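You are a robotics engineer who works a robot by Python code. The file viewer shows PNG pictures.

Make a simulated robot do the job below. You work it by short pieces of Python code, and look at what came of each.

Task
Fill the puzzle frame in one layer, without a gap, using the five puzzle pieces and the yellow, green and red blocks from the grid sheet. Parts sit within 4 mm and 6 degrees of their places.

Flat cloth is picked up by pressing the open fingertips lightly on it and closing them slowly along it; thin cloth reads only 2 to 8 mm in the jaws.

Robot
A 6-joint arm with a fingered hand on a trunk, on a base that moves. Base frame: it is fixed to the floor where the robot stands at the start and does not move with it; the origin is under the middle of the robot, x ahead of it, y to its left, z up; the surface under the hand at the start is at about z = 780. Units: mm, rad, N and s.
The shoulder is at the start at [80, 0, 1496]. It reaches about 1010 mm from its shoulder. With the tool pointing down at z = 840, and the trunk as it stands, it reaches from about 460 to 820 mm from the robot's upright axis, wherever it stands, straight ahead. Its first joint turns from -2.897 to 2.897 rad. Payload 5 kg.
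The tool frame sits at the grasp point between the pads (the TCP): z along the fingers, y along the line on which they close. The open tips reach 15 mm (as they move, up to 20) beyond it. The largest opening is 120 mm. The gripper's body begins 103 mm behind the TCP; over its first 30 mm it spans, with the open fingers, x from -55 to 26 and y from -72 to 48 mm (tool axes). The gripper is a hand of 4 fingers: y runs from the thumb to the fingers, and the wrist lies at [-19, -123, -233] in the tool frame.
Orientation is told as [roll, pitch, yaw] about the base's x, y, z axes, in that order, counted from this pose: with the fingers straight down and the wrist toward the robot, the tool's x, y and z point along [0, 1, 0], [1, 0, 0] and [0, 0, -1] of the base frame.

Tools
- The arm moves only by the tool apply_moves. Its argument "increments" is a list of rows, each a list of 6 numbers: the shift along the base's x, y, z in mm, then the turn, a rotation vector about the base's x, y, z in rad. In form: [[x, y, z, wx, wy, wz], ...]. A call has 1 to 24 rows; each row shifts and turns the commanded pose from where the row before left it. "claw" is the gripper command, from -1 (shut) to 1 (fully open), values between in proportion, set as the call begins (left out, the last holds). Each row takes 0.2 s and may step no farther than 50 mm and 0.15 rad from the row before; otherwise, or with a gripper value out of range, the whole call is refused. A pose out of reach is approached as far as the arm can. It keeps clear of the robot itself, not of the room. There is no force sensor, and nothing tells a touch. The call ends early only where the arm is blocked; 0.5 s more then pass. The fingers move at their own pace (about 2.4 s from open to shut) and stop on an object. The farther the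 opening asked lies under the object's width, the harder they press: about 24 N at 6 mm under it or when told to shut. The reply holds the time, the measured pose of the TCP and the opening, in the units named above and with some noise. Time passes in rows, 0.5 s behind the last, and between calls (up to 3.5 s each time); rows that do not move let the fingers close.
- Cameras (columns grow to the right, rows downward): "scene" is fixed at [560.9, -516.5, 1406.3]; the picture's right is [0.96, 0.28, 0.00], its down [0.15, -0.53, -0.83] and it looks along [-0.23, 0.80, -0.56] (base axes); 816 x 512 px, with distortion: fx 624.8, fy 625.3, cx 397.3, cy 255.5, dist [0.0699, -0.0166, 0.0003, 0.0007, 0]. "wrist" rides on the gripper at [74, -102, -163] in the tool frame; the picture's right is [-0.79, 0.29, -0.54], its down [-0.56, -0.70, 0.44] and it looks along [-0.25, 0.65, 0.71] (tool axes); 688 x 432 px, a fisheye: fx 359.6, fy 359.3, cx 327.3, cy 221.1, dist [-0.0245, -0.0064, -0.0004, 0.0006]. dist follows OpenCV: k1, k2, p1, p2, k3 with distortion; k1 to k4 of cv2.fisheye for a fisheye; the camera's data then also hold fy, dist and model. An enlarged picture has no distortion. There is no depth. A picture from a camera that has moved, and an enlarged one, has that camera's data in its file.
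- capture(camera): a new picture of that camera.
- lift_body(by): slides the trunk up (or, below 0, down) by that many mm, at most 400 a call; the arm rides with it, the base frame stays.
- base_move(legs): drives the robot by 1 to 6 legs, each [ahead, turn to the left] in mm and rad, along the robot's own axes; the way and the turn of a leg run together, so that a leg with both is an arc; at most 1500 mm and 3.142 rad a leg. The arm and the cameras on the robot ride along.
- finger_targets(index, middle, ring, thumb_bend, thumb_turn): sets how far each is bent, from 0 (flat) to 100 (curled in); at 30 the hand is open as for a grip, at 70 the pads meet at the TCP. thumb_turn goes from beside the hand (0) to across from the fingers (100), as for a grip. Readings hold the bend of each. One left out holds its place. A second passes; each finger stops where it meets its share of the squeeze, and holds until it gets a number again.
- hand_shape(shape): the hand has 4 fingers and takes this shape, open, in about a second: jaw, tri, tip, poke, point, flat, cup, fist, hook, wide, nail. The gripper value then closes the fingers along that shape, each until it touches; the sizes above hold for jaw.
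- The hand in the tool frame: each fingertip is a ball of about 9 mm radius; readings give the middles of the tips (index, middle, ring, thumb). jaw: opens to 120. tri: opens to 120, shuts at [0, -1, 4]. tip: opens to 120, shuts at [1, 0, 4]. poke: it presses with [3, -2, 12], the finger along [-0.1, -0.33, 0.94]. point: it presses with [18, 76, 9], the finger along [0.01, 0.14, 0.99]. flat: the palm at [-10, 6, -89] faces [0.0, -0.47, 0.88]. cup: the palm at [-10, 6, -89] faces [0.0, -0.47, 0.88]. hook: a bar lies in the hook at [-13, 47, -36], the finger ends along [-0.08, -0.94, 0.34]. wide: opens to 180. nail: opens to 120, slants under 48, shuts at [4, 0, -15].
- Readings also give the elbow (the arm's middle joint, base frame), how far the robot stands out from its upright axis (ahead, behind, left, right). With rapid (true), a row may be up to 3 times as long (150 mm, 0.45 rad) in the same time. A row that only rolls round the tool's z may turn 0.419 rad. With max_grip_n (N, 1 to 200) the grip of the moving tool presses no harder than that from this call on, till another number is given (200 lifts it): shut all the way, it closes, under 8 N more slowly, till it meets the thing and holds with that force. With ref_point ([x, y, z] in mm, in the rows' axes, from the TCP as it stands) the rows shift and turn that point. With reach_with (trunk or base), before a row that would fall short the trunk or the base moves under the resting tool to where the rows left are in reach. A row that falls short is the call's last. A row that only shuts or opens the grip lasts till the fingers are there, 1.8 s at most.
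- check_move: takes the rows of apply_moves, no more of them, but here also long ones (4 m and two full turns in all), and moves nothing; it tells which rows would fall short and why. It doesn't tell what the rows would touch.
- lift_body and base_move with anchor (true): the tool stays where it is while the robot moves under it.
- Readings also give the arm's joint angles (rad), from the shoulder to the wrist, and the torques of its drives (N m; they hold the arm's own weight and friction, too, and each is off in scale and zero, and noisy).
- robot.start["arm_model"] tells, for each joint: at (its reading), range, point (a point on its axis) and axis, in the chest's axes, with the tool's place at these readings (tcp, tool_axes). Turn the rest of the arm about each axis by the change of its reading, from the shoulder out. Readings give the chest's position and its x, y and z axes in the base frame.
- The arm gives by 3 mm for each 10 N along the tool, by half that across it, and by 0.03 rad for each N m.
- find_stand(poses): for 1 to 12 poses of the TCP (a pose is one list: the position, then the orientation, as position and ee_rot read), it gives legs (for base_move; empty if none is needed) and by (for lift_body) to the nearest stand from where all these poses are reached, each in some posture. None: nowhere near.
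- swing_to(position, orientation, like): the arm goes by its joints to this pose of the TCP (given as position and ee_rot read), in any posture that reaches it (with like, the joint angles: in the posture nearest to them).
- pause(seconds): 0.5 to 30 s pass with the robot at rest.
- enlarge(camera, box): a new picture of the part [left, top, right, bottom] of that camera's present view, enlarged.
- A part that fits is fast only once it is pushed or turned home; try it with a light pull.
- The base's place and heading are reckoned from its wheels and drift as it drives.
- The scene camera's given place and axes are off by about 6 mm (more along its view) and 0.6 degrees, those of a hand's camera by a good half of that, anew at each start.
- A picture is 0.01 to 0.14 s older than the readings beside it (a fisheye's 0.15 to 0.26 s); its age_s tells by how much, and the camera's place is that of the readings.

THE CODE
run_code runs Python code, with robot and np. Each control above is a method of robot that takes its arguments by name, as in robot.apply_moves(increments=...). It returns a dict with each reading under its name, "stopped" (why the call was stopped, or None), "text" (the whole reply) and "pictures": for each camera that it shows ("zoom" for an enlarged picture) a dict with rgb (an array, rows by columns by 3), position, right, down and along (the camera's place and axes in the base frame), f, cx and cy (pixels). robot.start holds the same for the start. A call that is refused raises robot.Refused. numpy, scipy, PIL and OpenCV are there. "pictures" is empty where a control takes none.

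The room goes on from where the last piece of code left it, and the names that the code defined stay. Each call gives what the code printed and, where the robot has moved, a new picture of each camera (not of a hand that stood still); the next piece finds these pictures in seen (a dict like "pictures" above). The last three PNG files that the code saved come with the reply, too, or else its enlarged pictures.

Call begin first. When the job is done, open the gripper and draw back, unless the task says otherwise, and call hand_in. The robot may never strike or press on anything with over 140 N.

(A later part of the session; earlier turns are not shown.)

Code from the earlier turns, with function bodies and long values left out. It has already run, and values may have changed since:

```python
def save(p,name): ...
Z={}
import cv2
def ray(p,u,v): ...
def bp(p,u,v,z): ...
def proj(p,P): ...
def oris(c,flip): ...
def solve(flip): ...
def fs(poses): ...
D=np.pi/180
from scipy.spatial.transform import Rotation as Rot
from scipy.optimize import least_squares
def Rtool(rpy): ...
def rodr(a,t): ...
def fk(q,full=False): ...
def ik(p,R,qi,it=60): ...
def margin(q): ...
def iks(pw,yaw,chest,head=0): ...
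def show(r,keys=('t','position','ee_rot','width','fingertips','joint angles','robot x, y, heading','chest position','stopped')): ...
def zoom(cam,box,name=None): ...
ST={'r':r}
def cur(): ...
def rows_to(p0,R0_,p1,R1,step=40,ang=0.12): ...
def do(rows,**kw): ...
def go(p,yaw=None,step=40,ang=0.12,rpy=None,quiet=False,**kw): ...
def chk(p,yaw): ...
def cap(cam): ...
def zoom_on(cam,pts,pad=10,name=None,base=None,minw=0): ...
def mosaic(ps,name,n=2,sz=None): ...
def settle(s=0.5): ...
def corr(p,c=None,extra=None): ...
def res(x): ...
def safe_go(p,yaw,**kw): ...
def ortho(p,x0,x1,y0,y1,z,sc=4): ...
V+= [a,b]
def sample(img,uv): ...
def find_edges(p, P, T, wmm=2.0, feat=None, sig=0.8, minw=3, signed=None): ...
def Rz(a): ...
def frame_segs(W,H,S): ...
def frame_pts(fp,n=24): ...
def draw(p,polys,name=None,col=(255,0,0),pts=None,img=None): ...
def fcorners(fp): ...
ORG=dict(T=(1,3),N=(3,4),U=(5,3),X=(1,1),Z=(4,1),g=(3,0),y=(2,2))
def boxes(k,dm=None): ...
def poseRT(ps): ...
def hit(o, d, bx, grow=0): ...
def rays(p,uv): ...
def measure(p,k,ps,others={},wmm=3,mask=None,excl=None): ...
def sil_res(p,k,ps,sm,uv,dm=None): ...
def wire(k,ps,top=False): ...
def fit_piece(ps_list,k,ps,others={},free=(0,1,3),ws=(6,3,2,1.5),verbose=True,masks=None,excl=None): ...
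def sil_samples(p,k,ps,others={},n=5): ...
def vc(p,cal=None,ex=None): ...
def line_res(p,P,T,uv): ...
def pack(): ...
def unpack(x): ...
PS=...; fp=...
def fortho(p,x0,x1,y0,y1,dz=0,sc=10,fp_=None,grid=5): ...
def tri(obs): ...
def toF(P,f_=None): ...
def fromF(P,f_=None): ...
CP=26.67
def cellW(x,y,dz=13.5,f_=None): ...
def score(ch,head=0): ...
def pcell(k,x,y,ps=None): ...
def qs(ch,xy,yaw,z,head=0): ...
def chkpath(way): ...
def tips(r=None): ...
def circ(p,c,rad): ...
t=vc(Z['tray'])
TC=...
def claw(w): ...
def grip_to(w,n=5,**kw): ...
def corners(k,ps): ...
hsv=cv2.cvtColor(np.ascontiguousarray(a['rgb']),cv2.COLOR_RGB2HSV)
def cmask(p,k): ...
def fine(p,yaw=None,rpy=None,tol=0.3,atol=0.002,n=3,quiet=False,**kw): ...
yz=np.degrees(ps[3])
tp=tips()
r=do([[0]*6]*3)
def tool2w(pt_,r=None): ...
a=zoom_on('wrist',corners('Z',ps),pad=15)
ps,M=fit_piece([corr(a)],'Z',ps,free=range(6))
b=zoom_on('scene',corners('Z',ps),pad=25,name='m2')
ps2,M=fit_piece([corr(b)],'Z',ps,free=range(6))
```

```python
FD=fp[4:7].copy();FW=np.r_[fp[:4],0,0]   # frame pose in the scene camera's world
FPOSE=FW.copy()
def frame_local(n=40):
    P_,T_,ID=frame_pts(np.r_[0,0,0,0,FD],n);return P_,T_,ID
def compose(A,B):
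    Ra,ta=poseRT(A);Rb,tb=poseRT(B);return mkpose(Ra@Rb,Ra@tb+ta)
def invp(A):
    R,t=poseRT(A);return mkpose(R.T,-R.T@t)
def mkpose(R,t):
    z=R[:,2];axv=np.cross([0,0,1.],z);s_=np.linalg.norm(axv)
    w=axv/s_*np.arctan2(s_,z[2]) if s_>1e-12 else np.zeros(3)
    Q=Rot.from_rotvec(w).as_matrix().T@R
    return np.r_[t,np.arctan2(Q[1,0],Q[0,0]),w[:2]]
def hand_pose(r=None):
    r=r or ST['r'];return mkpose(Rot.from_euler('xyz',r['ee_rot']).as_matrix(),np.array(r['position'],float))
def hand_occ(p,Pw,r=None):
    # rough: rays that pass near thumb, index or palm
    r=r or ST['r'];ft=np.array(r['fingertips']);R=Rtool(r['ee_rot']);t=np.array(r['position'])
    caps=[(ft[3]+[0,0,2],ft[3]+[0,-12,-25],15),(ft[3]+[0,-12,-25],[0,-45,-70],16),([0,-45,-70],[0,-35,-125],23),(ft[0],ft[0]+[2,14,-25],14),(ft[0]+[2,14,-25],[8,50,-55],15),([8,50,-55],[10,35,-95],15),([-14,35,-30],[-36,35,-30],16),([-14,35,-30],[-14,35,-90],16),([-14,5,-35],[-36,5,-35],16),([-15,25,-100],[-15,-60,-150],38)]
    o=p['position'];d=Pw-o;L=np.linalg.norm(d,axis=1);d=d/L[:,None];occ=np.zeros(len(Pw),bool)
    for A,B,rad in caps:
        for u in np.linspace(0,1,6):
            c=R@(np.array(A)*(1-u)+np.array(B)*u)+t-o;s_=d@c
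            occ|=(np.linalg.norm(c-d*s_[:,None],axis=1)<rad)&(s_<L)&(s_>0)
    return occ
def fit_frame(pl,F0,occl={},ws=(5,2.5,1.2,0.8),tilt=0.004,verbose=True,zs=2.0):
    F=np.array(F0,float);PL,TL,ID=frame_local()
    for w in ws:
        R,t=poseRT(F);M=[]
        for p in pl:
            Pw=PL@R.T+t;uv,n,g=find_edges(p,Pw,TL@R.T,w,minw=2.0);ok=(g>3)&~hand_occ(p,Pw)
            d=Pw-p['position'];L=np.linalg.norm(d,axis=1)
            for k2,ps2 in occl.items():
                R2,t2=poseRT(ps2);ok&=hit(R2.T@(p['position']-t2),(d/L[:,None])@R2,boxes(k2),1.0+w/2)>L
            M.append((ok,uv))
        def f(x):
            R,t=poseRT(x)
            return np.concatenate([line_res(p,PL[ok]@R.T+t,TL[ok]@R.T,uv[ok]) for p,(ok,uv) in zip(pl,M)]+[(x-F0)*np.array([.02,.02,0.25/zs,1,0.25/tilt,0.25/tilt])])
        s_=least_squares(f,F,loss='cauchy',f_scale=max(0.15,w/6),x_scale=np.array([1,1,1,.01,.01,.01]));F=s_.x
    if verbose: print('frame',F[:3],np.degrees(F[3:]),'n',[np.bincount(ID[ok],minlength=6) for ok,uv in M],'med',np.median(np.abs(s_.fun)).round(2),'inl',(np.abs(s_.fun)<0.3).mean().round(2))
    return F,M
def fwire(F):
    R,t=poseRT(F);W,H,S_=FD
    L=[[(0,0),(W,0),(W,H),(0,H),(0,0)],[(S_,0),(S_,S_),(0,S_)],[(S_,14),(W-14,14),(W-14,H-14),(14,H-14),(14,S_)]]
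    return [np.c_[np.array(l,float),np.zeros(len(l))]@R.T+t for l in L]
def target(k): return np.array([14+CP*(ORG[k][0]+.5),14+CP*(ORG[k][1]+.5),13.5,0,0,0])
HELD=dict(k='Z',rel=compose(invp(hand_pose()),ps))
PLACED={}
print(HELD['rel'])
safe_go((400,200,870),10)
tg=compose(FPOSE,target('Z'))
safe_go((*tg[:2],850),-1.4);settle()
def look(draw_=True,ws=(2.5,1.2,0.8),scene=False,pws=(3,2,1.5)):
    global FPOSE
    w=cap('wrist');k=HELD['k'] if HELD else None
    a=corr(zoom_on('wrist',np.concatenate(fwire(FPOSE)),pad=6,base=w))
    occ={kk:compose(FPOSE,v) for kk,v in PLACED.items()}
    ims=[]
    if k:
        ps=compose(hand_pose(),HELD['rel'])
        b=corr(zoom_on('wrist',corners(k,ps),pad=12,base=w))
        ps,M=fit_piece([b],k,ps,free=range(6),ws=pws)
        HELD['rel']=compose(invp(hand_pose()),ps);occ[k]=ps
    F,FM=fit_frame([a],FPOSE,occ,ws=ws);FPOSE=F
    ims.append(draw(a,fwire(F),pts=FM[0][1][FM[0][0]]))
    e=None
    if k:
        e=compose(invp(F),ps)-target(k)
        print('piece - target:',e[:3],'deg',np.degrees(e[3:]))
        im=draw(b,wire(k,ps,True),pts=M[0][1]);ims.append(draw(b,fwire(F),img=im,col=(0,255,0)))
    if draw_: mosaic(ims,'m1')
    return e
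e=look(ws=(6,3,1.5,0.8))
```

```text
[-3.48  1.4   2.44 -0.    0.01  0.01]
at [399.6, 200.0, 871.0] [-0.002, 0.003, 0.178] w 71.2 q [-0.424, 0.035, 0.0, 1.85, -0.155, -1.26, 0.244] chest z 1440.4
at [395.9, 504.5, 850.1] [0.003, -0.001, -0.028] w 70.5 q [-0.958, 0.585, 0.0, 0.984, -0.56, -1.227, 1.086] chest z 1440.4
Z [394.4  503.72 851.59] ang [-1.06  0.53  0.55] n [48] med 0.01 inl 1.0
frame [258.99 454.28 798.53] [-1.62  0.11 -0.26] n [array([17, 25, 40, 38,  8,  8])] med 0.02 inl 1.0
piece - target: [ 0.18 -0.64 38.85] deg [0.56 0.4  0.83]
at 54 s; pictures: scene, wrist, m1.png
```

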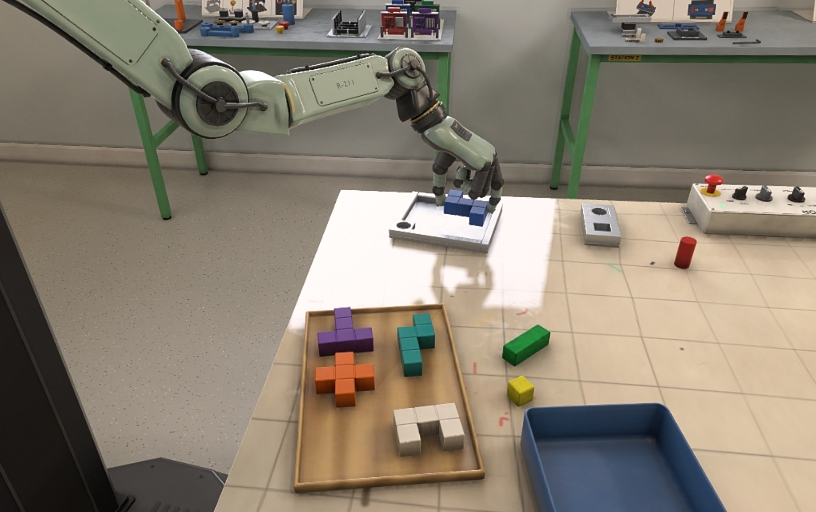

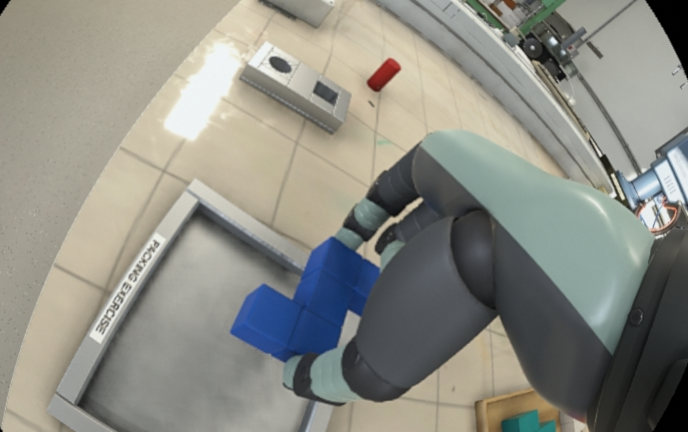

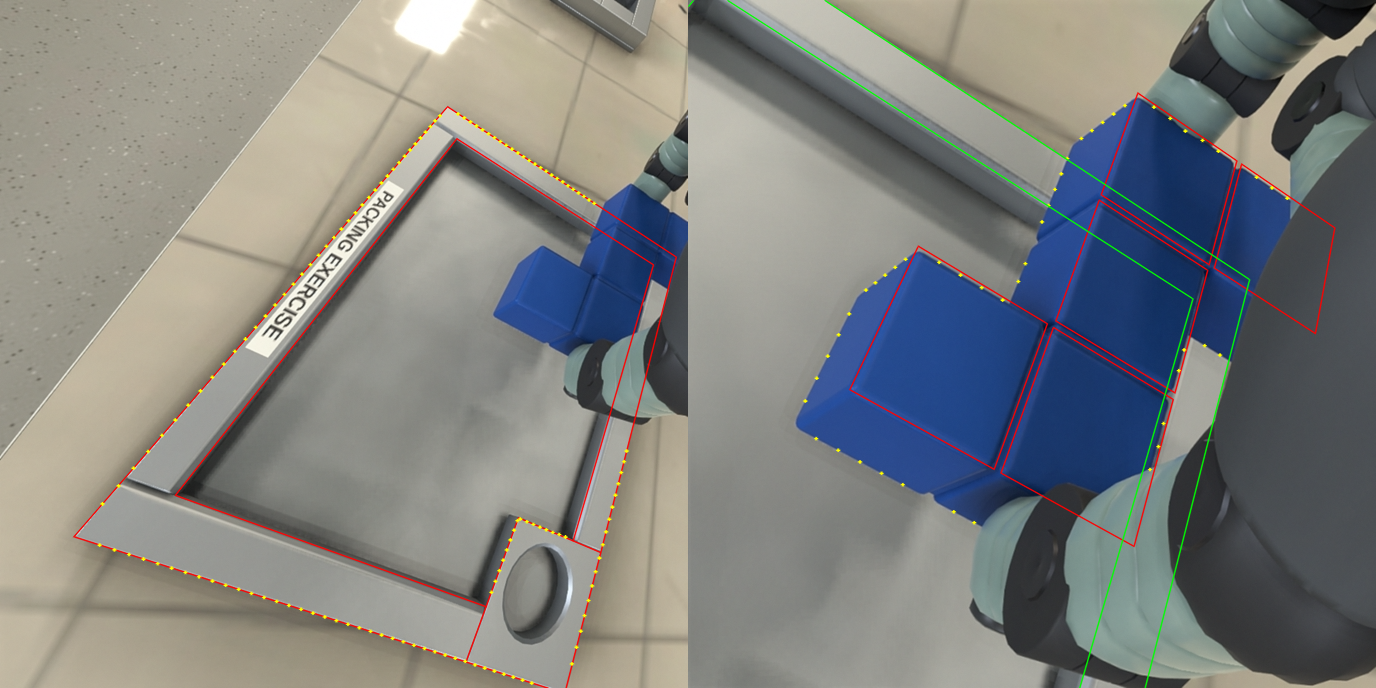

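```python
def st(d,n=1,**kw):
    p0,R0_=cur();r=do([list(np.array(d,float)/n)]*n,**kw);p1,R1=cur()
    print('cmd',np.array(d[:3]),np.array(d[3:])*1000,'-> got',p1-p0,(R1*R0_.inv()).as_rotvec()*1000)
np.set_printoptions(precision=2,suppress=True,linewidth=170)
st([0,0,0,0,0,0]);st([0,0,0,0,0,0])
for i in range(3): st([0,0.5,0,0,0,0])
for i in range(3): st([0,-0.5,0,0,0,0])
for i in range(2): st([0.5,0,0,0,0,0])
for i in range(2): st([-0.5,0,0,0,0,0])
for i in range(3): st([0,0,0,0,0,-0.004])
for i in range(3): st([0,0,-4,0,0,0],2)
e=look()
```

```text
cmd [0 0 0] [0 0 0] -> got [-0.1  0.4 -1.1] [0. 0. 0.]
cmd [0 0 0] [0 0 0] -> got [ 0.  -0.1  0.2] [0. 0. 0.]
cmd [0.  0.5 0. ] [0 0 0] -> got [ 0.   0.1 -0.5] [ 0.03  1.   -0.  ]
cmd [0.  0.5 0. ] [0 0 0] -> got [0.  1.8 2.5] [-0.03 -1.    0.  ]
cmd [0.  0.5 0. ] [0 0 0] -> got [0.  0.1 0. ] [0. 0. 0.]
cmd [ 0.  -0.5  0. ] [0 0 0] -> got [0.  0.  0.1] [0. 0. 0.]
cmd [ 0.  -0.5  0. ] [0 0 0] -> got [ 0.   0.  -0.1] [0. 0. 0.]
cmd [ 0.  -0.5  0. ] [0 0 0] -> got [ 0.  -0.1  0. ] [0. 0. 0.]
cmd [0.5 0.  0. ] [0 0 0] -> got [ 0.4 -0.1 -1.5] [ 0.03  1.   -0.  ]
cmd [0.5 0.  0. ] [0 0 0] -> got [0.1 0.2 0.1] [-0.03 -1.    0.  ]
cmd [-0.5  0.   0. ] [0 0 0] -> got [0.  0.  0.1] [0. 0. 0.]
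cmd [-0.5  0.   0. ] [0 0 0] -> got [-1.4 -1.6 -0.7] [ 0.03  1.   -0.  ]
cmd [0 0 0] [ 0.  0. -4.] -> got [0.2 0.4 0.5] [-1.03 -0.97 -8.  ]
cmd [0 0 0] [ 0.  0. -4.] -> got [ 0.  -0.3 -0.1] [0. 0. 0.]
cmd [0 0 0] [ 0.  0. -4.] -> got [-0.1  0.  -0.1] [0. 0. 0.]
cmd [ 0  0 -4] [0 0 0] -> got [ 1.   0.6 -2.6] [-1.04 -0.96 -6.  ]
cmd [ 0  0 -4] [0 0 0] -> got [-1.2 -1.6 -4.7] [0. 0. 0.]
cmd [ 0  0 -4] [0 0 0] -> got [ 1.5  1.8 -4.2] [ 0.08  2.   -0.  ]
Z [394.77 505.83 839.38] ang [-2.93  0.84  0.48] n [47] med 0.02 inl 1.0
frame [259.52 455.52 797.76] [-1.58  0.05 -0.14] n [array([17, 25, 40, 35,  8,  8])] med 0.03 inl 0.99
piece - target: [-0.1   0.04 27.74] deg [-1.35  0.77  0.64]
at 63 s; pictures: scene, wrist, m1.png
```

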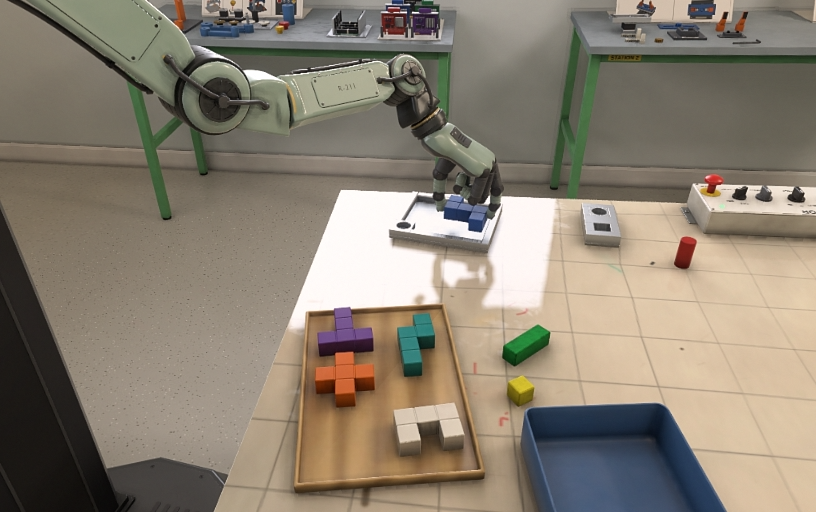

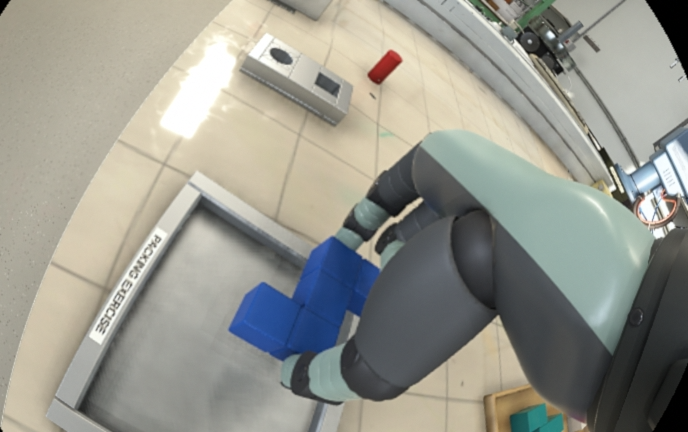

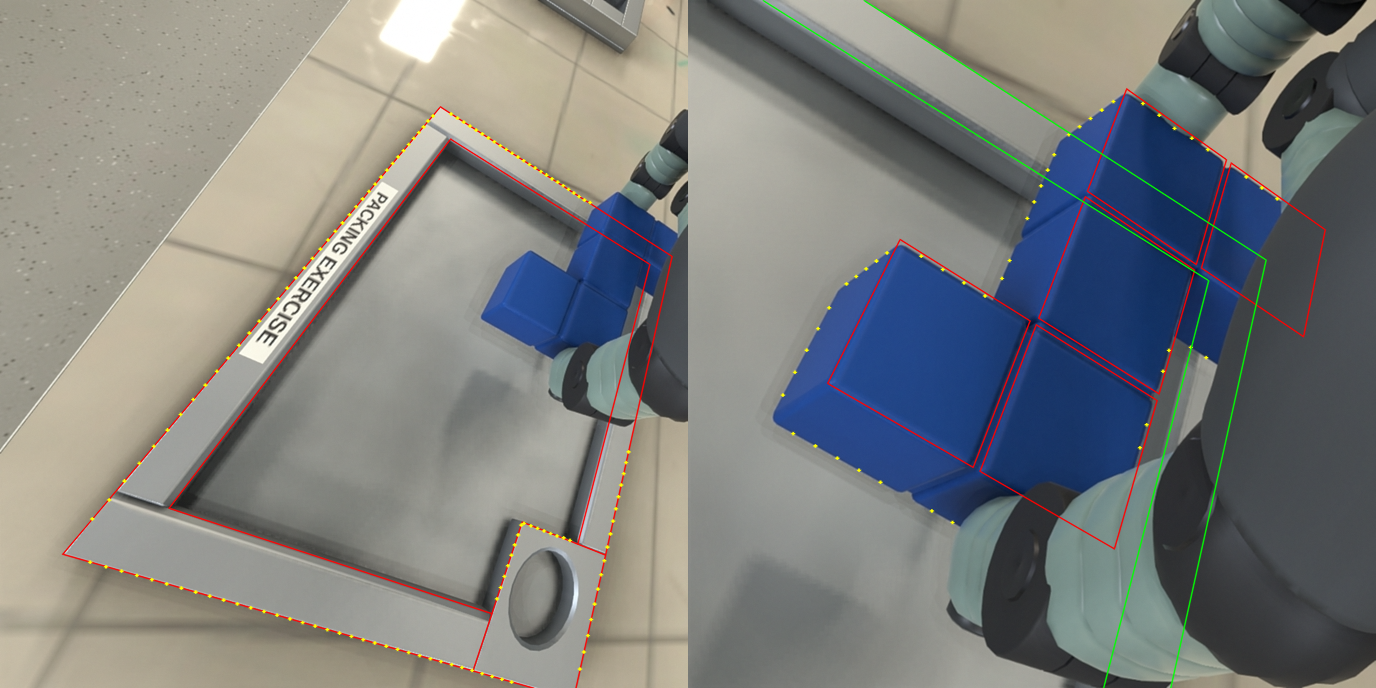

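```python
show(ST['r'],('width','fingertips','position','ee_rot'));print(HELD['rel'][:3],np.degrees(HELD['rel'][3:]))
settle(3);e=look(draw_=False);show(ST['r'],('width','fingertips','position','ee_rot'));print(HELD['rel'][:3],np.degrees(HELD['rel'][3:]))
def slook(k,e,name='m2',free=(0,1,3)):
    ps=compose(FW,target(k)+e)
    b=corr(zoom_on('scene',np.r_[corners(k,ps),np.concatenate(fwire(FW))],pad=4))
    occ={kk:compose(FW,v) for kk,v in PLACED.items() if kk!=k}
    F,FM=fit_frame([b],FW,dict(occ,**{k:ps}),ws=(1.5,0.8),tilt=0.0005,zs=0.2,verbose=False)
    ps,M=fit_piece([b],k,compose(F,target(k)+e),occ,free=free,ws=(3,2,1.2))
    e2=compose(invp(F),ps)-target(k);print('scene: piece - target',e2[:3],np.degrees(e2[3:]),'frame moved',(F-FW)[:2],np.degrees((F-FW)[3]).round(2))
    im=draw(b,wire(k,ps,True),pts=M[0][1]);draw(b,fwire(F),name,img=im,col=(0,255,0))
    return e2
slook('Z',e);
```

```text
width: 70.8; fingertips: [[0.2, 43.8, 5.1], [-11.2, -3.2, -69.4], [-33.0, -5.1, -78.0], [0.1, -48.0, 2.6]]; position: [396.5, 506.3, 837.7]; ee_rot: [0.002, 0.0, -0.042]
[-1.71 -0.54  1.68] [-0.52  0.7   0.51]
Z [394.86 505.2  839.58] ang [-1.93  0.4   0.48] n [47] med 0.01 inl 1.0
frame [258.6 455.2 799.5] [-1.58  0.07 -0.15] n [array([18, 25, 40, 34,  8,  8])] med 0.02 inl 0.99
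piece - target: [ 0.92 -0.21 26.16] deg [-0.35  0.31  0.64]
width: 70.8; fingertips: [[0.2, 43.8, 5.1], [-11.2, -3.2, -69.4], [-33.0, -5.1, -78.0], [-0.4, -46.9, 2.8]]; position: [396.5, 506.3, 838.0]; ee_rot: [0.002, -0.002, -0.042]
[-1.59 -1.17  1.58] [0.47 0.26 0.61]
Z [397.19 501.85 841.24] ang [-1.99  0.32  0.28] n [54] med 0.09 inl 0.98
scene: piece - target [ 1.33 -1.83 26.16] [-0.59  0.31  0.64] frame moved [ 0.34 -1.23] 0.03
at 66 s; pictures: scene, wrist, m2.png
```

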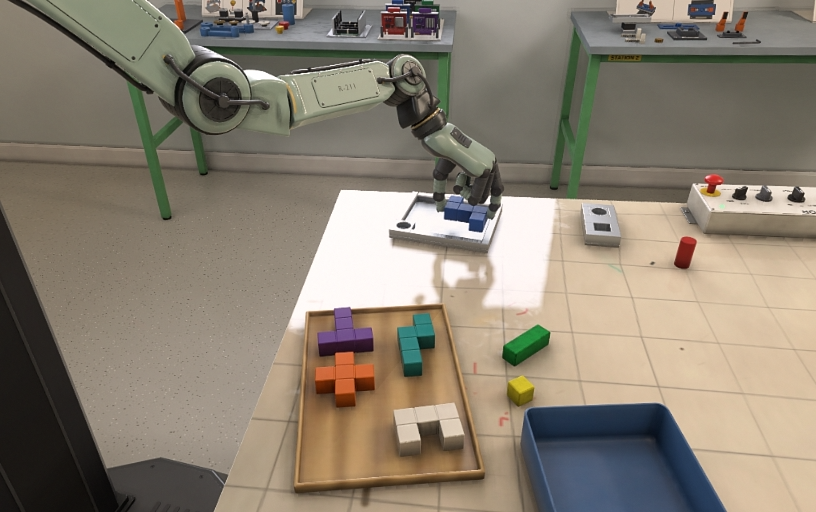

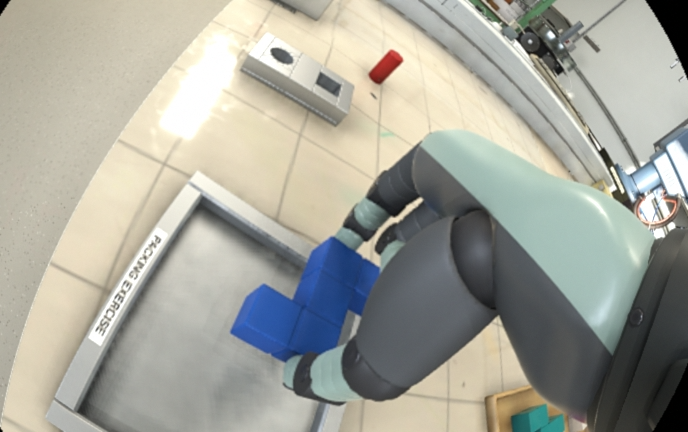

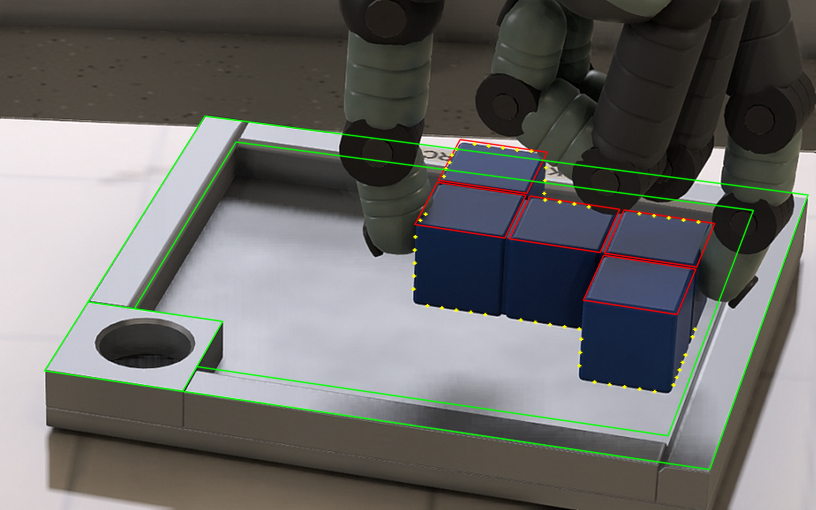

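```python
def inF(p,F):
    R,t=poseRT(F);q=dict(p);q['position']=R.T@(p['position']-t)
    for n in('right','down','along'): q[n]=R.T@p[n]
    return q
LAST={}
def look(draw_=True,ws=(2.5,1.2,0.8),pws=(3,2,1.5),use_scene=True,verbose=False):
    global FPOSE,FW
    w=cap('wrist');k=HELD['k'] if HELD else None
    a=corr(zoom_on('wrist',np.concatenate(fwire(FPOSE)),pad=6,base=w))
    occ={kk:compose(FPOSE,v) for kk,v in PLACED.items()}
    ps=compose(hand_pose(),HELD['rel']);occ[k]=ps
    b=corr(zoom_on('wrist',corners(k,ps),pad=12,base=w))
    F,FM=fit_frame([a],FPOSE,occ,ws=ws,verbose=verbose);FPOSE=F
    pf=compose(invp(F),ps);views=[inF(b,F)]
    pf,M=fit_piece(views,k,pf,PLACED,free=range(6),ws=pws,verbose=verbose)
    e1=pf-target(k)
    if use_scene:
        c=corr(zoom_on('scene',np.r_[corners(k,compose(FW,pf)),np.concatenate(fwire(FW))],pad=4))
        F2,FM2=fit_frame([c],FW,{kk:compose(FW,v) for kk,v in dict(PLACED,**{k:pf}).items()},ws=(1.5,0.8),tilt=0.0005,zs=0.2,verbose=verbose)
        views.append(inF(c,F2))
        pf,M=fit_piece(views,k,pf,PLACED,free=range(6),ws=(2.5,1.5,1.0),verbose=verbose)
    HELD['rel']=compose(invp(hand_pose()),compose(F,pf));e=pf-target(k);LAST['pf']=pf
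    print('t',ST['r']['t'],'err',e[:3],'deg',np.degrees(e[3:]),'| wrist only',e1[:3],'| tcp',ST['r']['position'],'tips',ST['r']['fingertips'][0],ST['r']['fingertips'][3])
    if draw_:
        ims=[]
        for v,m in zip(views,M):
            im=draw(v,wire(k,pf,True),pts=m[1]);ims.append(draw(v,fwire(np.zeros(6)),img=im,col=(0,255,0)))
        mosaic(ims,'m1')
    return e
for i in range(10):
    r=settle(0.5);print(r['t'],r['position'],r['fingertips'][0],r['fingertips'][3],r['width'])
e=look(verbose=True)
```

```text
66.1 [396.5, 506.3, 838.0] [0.2, 43.8, 5.1] [-0.4, -46.9, 2.8] 70.8
66.6 [396.5, 506.3, 838.0] [0.2, 43.8, 5.1] [-0.1, -48.1, 4.1] 71.1
67.1 [396.5, 506.3, 838.0] [0.2, 43.8, 5.1] [0.6, -48.3, 3.7] 71.0
67.7 [396.5, 506.3, 838.0] [0.2, 43.8, 5.1] [0.6, -48.3, 3.7] 70.3
68.2 [396.5, 506.3, 838.0] [0.2, 43.8, 5.1] [0.6, -48.3, 3.7] 70.3
68.7 [396.5, 506.3, 838.0] [0.2, 43.8, 5.1] [0.6, -48.3, 3.7] 70.3
69.2 [396.5, 506.3, 838.0] [0.2, 43.8, 5.1] [0.6, -48.3, 3.7] 70.3
69.7 [396.5, 506.3, 838.0] [0.2, 43.8, 5.1] [0.6, -48.3, 3.7] 70.3
70.2 [396.5, 506.3, 838.0] [0.2, 43.8, 5.1] [0.6, -48.3, 3.7] 70.3
70.7 [396.5, 506.3, 838.0] [0.2, 43.8, 5.1] [0.6, -48.3, 3.7] 70.3
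frame [258.61 455.22 799.5 ] [-1.58  0.08 -0.16] n [array([18, 25, 40, 35,  8,  8])] med 0.02 inl 0.99
Z [134.79  54.11  39.73] ang [-0.9   0.57  0.68] n [47] med 0.02 inl 1.0
frame [260.85 453.03 800.73] [-1.41 -0.01 -0.35] n [array([40, 29,  7, 40,  8,  6])] med 0.03 inl 0.95
Z [135.01  53.85  38.97] ang [-1.    0.63  0.43] n [47, 52] med 0.08 inl 0.99
t 70.7 err [ 1.   -0.15 25.47] deg [-1.    0.63  0.43] | wrist only [ 0.78  0.1  26.23] | tcp [396.5, 506.3, 838.0] tips [0.2, 43.8, 5.1] [0.6, -48.3, 3.7]
at 71 s; pictures: scene, wrist, m1.png
```

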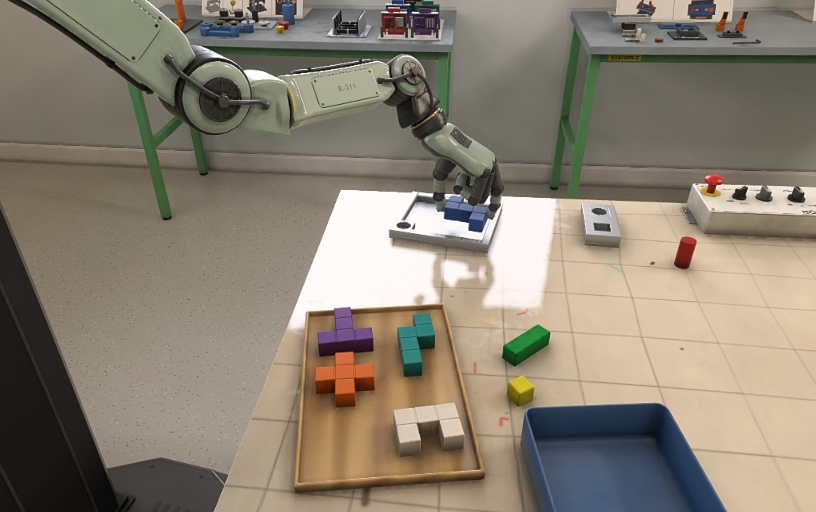

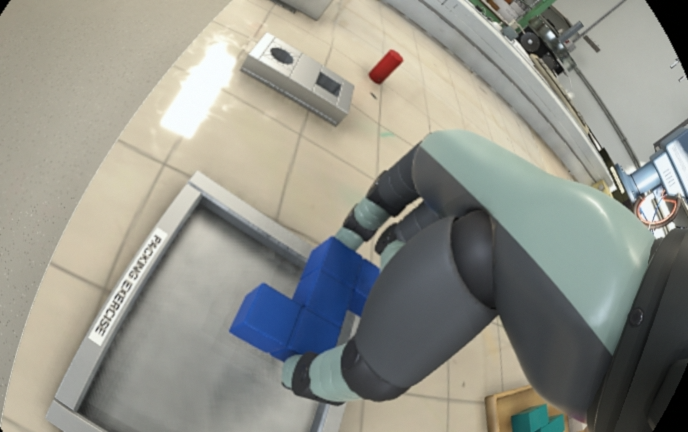

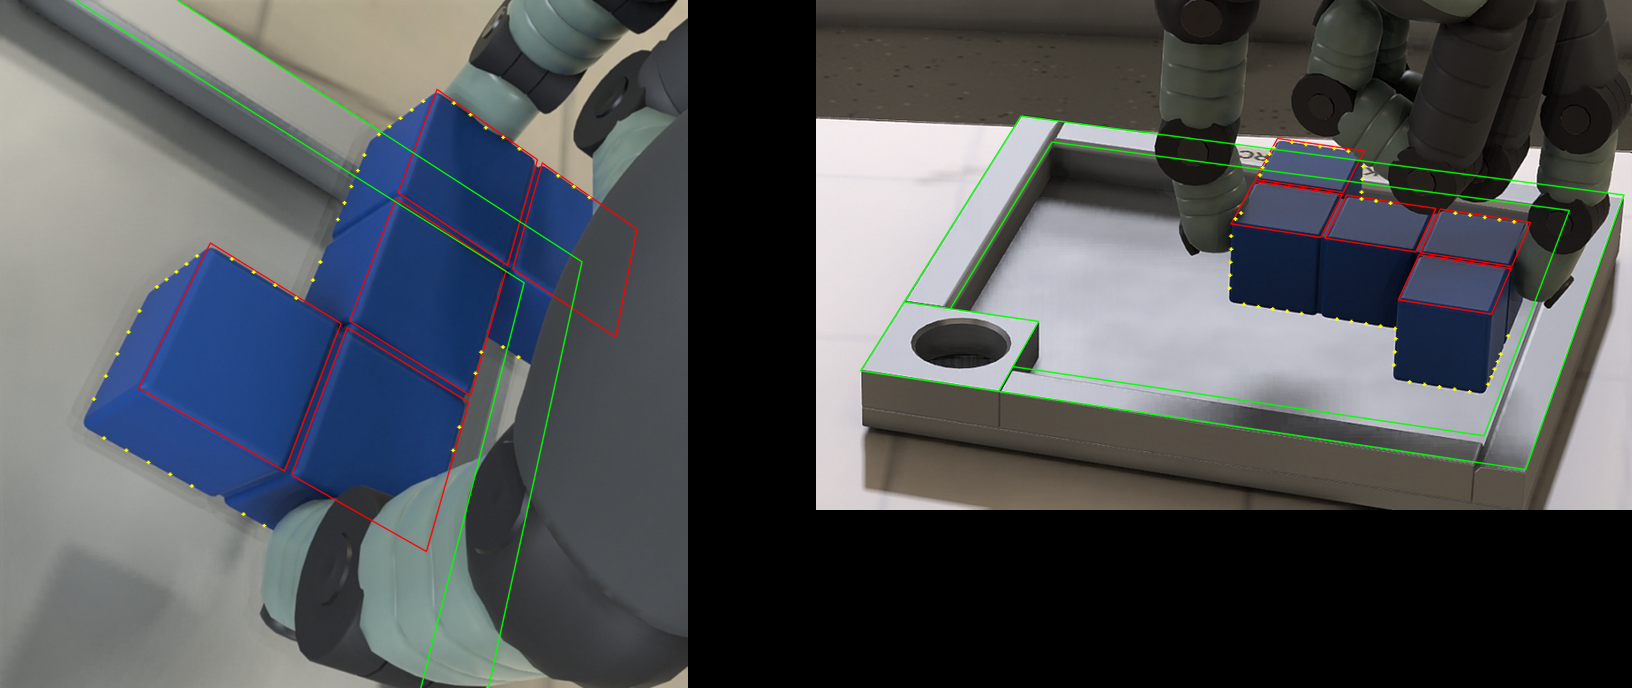

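```python
def nudge(e,want,step=3,gain=1.0,rot=(1,0,0)):
    # want: x,y,z (mm), yaw (deg) error wanted, in frame axes
    R,_=poseRT(FPOSE);d=R@(np.array(want[:3])-e[:3])*gain
    w=np.r_[-e[4]*rot[1],-e[5]*rot[2],(want[3]*D-e[3])*rot[0]]*gain
    n=max(1,int(np.ceil(max(np.linalg.norm(d)/step,np.linalg.norm(w)/0.03))))
    return do([list(np.r_[d,w]/n)]*n)
nudge(e,(-1.5,1.5,16,0));e=look(draw_=False)
nudge(e,(-1.0,1.0,6,0));e=look()
```

```text
t 72.0 err [-2.54  5.34  4.84] deg [-0.6  -4.02  0.04] | wrist only [-3.73  3.27  6.76] | tcp [393.7, 507.8, 827.0] tips [0.5, 39.7, 5.0] [0.3, -39.7, 3.1]
t 72.8 err [-1.81  2.8   0.33] deg [-1.28 -0.05  0.28] | wrist only [-1.89  2.84  0.67] | tcp [394.7, 502.9, 827.8] tips [0.5, 39.7, 5.0] [0.3, -39.7, 3.1]
at 73 s; pictures: scene, wrist, m1.png
```

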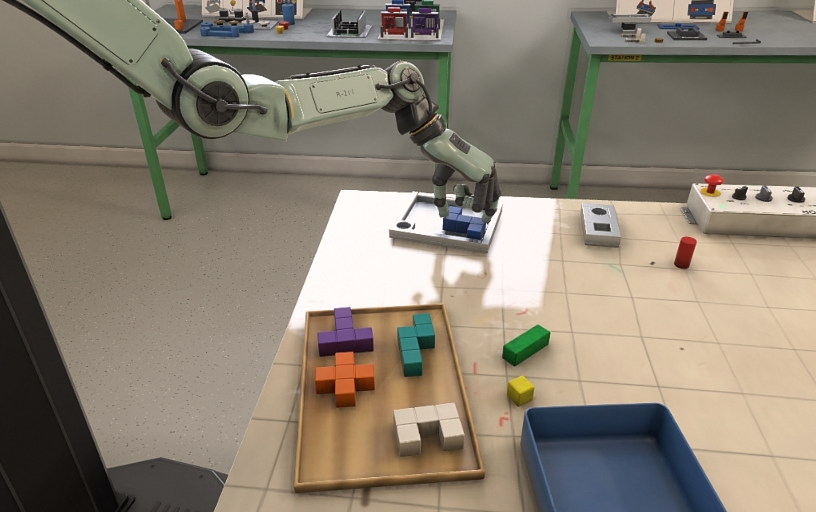

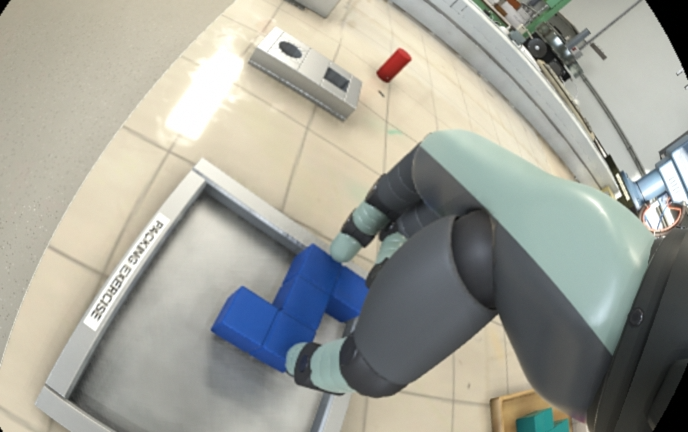

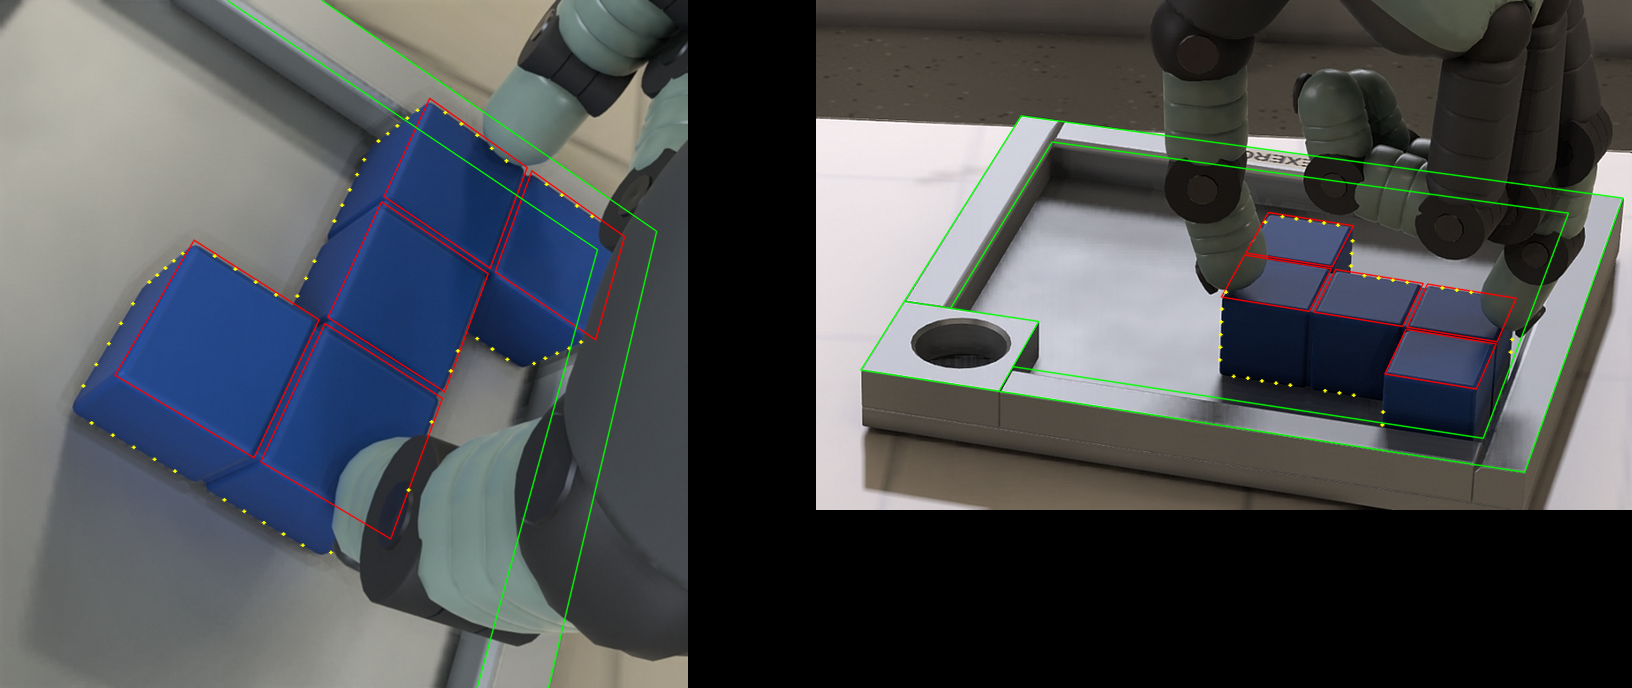

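```python
PLACED['Z']=LAST['pf'].copy();HELD=None
tp=tips();tF=(tp-FPOSE[:3])@poseRT(FPOSE)[0];print(tF[[0,3]])
R,t=poseRT(FW);tw=tF@R.T+t
c=corr(zoom_on('scene',np.r_[tw[[0,3]],corners('Z',compose(FW,PLACED['Z']))],pad=12))
F2,_=fit_frame([c],FW,{'Z':compose(FW,PLACED['Z'])},ws=(1.5,0.8),tilt=0.0005,zs=0.2)
c=inF(c,F2)
im=draw(c,[circ(c,tF[0],8.8),circ(c,tF[3],10.2)]+wire('Z',PLACED['Z'],True),'m1')
a=corr(zoom_on('wrist',tp[[0,3]],pad=25))
draw(a,[circ(a,tp[0],8.8),circ(a,tp[3],10.2)],'m2');
```

```text
[[174.25  52.99  21.77]
 [ 94.87  52.1   23.93]]
frame [260.58 454.3  800.25] [-1.42 -0.03  0.  ] n [array([31, 29, 11,  0,  7,  2])] med 0.01 inl 0.86
at 73 s; pictures: m1.png, m2.png
```

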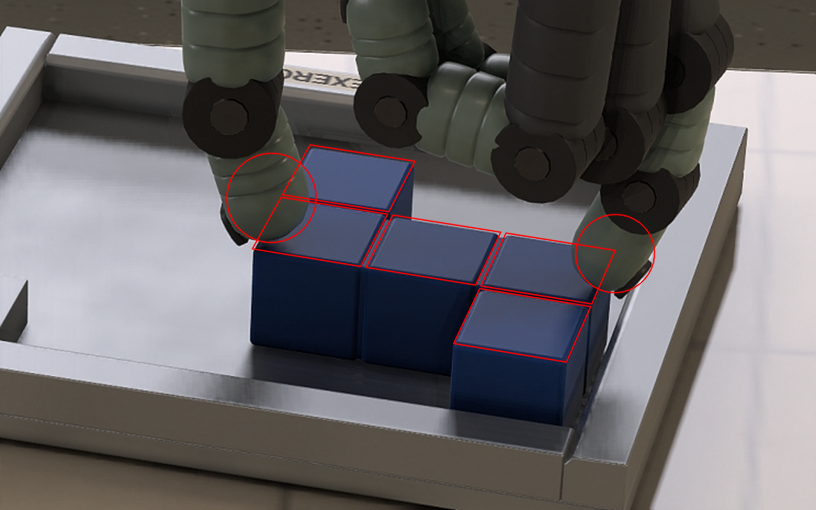

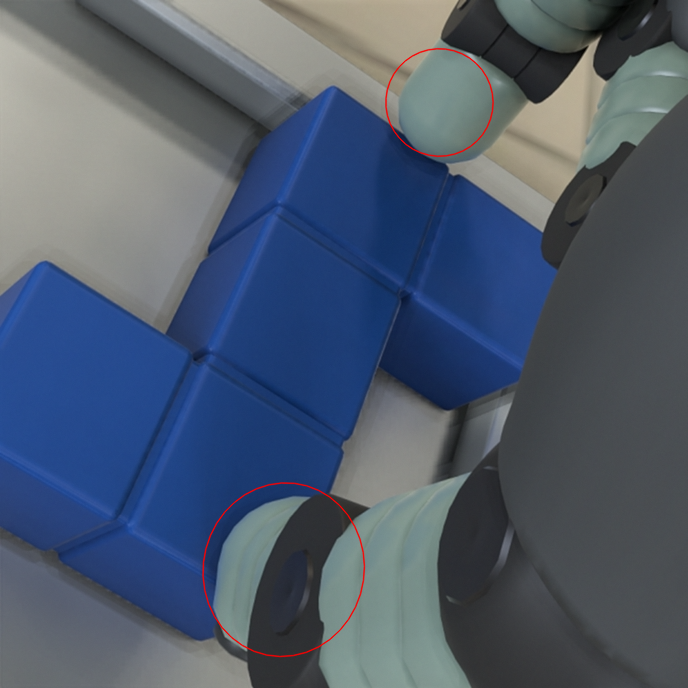

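```python
go(cur()[0]+[0,0,50],-1.6)
ST['r']=robot.hand_shape(shape='poke');show(ST['r'])
settle()
tp=tips();print(tp)
b=zoom_on('scene',tp,pad=30,name='m1')
```

```text
at [394.4, 502.7, 879.2] [0.005, -0.003, -0.019] w 58.9 q [-0.956, 0.565, 0.0, 1.101, -0.541, -1.302, 1.023] chest z 1440.0
t: 75.1; position: [394.3, 502.9, 879.3]; ee_rot: [0.003, -0.003, -0.019]; width: 0.1; fingertips: [[1.9, 10.8, 5.6], [-11.6, -3.9, -52.9], [-34.3, -9.0, -58.4], [46.8, 44.0, -35.3]]; joint angles: [-0.956, 0.567, 0.0, 1.1, -0.541, -1.304, 1.023]; robot x, y, heading: [-148.8, 3.2, -0.002]; chest position: [-150.3, 0.6, 1440.1]; stopped: None
[[396.17 505.58 874.61]
 [390.11 491.12 933.55]
 [385.88 470.06 943.78]
 [423.18 523.54 920.05]]
at 76 s; pictures: scene, wrist, m1.png
```

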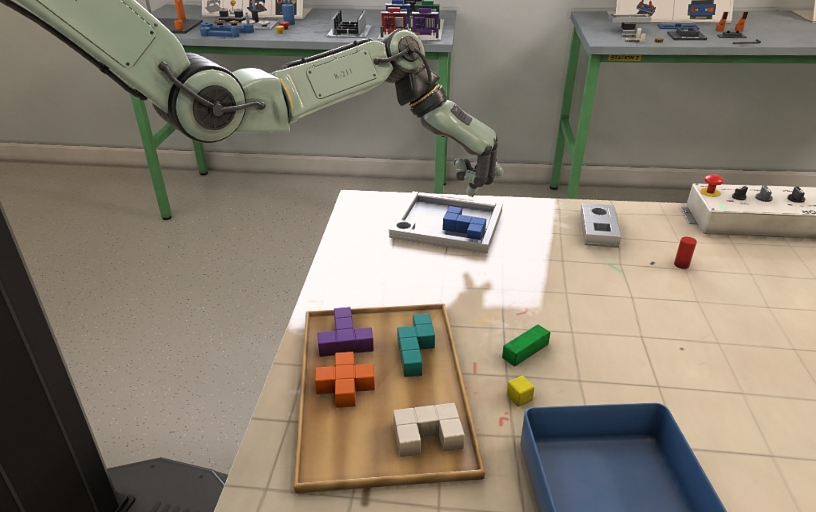

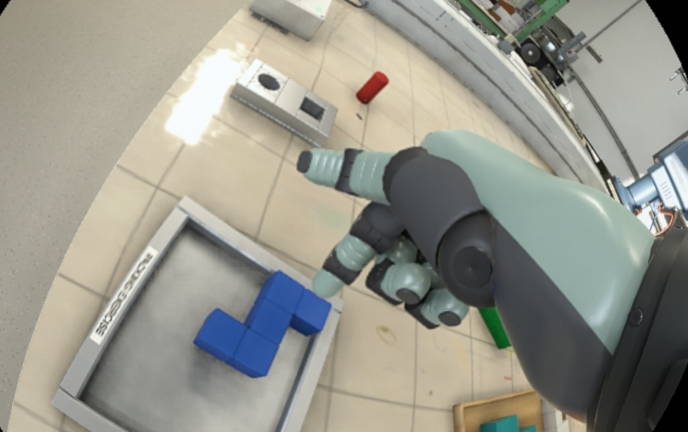

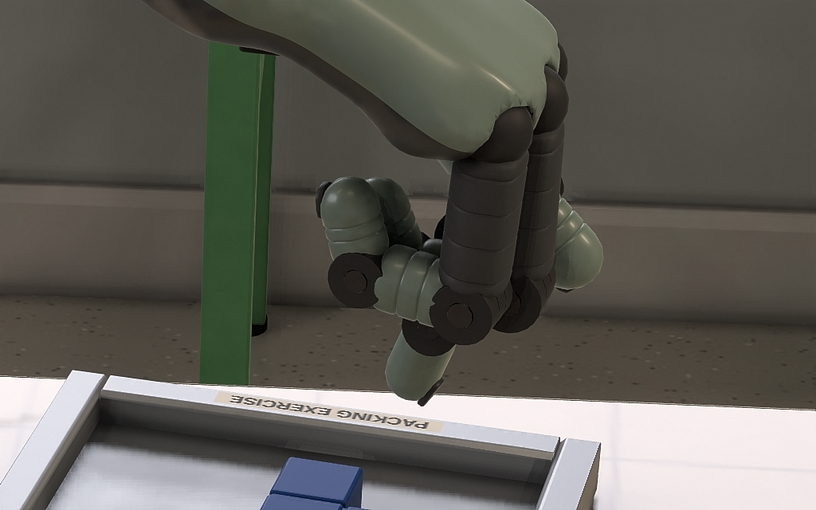

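```python
def wall_occ(p,Pw):
    # p in frame coordinates; True where the frame's walls hide the point
    W,H,S_=FD;bx=[(np.array([W/2,7,-6]),np.array([W/2,7,6])),(np.array([W/2,H-7,-6]),np.array([W/2,7,6])),(np.array([7,H/2,-6]),np.array([7,H/2,6])),(np.array([W-7,H/2,-6]),np.array([7,H/2,6])),(np.array([S_/2,S_/2,-6]),np.array([S_/2,S_/2,6]))]
    d=Pw-p['position'];L=np.linalg.norm(d,axis=1);return hit(p['position'],d/L[:,None],bx,0.3)<L-0.5
_sil=sil_samples
def sil_samples(p,k,ps,others={},n=5):
    out,Pw,T,N=_sil(p,k,ps,others,n)
    ok=np.ones(len(Pw),bool)
    if p.get('inF'): ok&=~wall_occ(p,Pw)
    return out[ok],Pw[ok],T[ok],N[ok]
_inF=inF
def inF(p,F):
    q=_inF(p,F);q['inF']=True;return q
def survey(ks=None,draw_=True,free=(0,1,3),pws=(3,2,1.2),ws=(2.5,1.2,0.8),use_scene=True):
    global FPOSE
    w=cap('wrist');ks=list(PLACED) if ks is None else ks
    a=corr(zoom_on('wrist',np.concatenate(fwire(FPOSE)),pad=8,base=w))
    F,FM=fit_frame([a],FPOSE,{kk:compose(FPOSE,v) for kk,v in PLACED.items()},ws=ws,verbose=False);FPOSE=F
    views=[inF(a,F)]
    if use_scene:
        c=corr(zoom_on('scene',np.concatenate(fwire(FW)),pad=12))
        F2,_=fit_frame([c],FW,{kk:compose(FW,v) for kk,v in PLACED.items()},ws=(2.5,1.5,0.8),tilt=0.0005,zs=0.2,verbose=False)
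        views.append(inF(c,F2));LAST['F2']=F2
    ims=[np.ascontiguousarray(v['rgb']).copy() for v in views]
    for k in ks:
        PLACED[k],M=fit_piece(views,k,PLACED[k],PLACED,free=free,ws=pws,verbose=False)
        e=PLACED[k]-target(k);print(' ',k,'err',e[:3],'deg',np.degrees(e[3:]),'n',[len(m[0]) for m in M])
        for v,m,im in zip(views,M,ims): draw(v,wire(k,PLACED[k],True),pts=m[1],img=im)
    if use_scene: print('  frame in scene: shift',(F2-FW)[:2],'deg',np.degrees((F2-FW)[3]).round(2))
    if draw_:
        for v,im in zip(views,ims): draw(v,fwire(np.zeros(6)),img=im,col=(0,255,0))
        mosaic(ims,'m1')
TIPOFF=np.array([-1.2,0,0])
def tipF(i=0):
    r=ST['r'];P_=Rtool(r['ee_rot'])@(np.array(r['fingertips'][i])+TIPOFF)+r['position'];R,t=poseRT(FPOSE);return R.T@(P_-t)
def tip_to(pf,step=10,i=0):
    R,t=poseRT(FPOSE);d=R@(np.array(pf,float)-tipF(i));n=max(1,int(np.ceil(np.linalg.norm(d)/step)))
    do([list(np.r_[d/n,0,0,0])]*n);print('tip',tipF(i),ST['r']['fingertips'][i])
PLACED['Z'][[2,4,5]]=[13.5,0,0]
print(ST['r']['fingertips'])
survey(draw_=False)
tip_to((156,84,40),20);survey(draw_=False);tip_to((156,84,9.5),8)
yface=14+CP*1.5+12.75-0.6
tip_to((156,yface+8.8-0.5,9.5),2);survey()
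```

```text
[[2.8, 1.6, 4.4], [-11.6, -4.0, -54.6], [-32.7, -7.8, -64.9], [21.4, 28.4, -40.9]]
  Z err [-1.83  2.84  0.  ] deg [-1.34  0.    0.  ] n [75, 45]
  frame in scene: shift [0.03 0.06] deg 0.02
tip [143.    88.32  46.47] [6.6, -12.9, -2.0]
  Z err [-1.91  2.71  0.  ] deg [-1.35  0.    0.  ] n [50, 46]
  frame in scene: shift [0.02 0.06] deg 0.03
tip [154.39  83.6   10.4 ] [6.6, -12.9, -2.0]
tip [154.98  73.15  10.64] [6.6, -12.9, -2.0]
  Z err [-2.03  2.03  0.  ] deg [-1.98  0.    0.  ] n [50, 44]
  frame in scene: shift [0.02 0.04] deg 0.01
at 80 s; pictures: scene, wrist, m1.png
```

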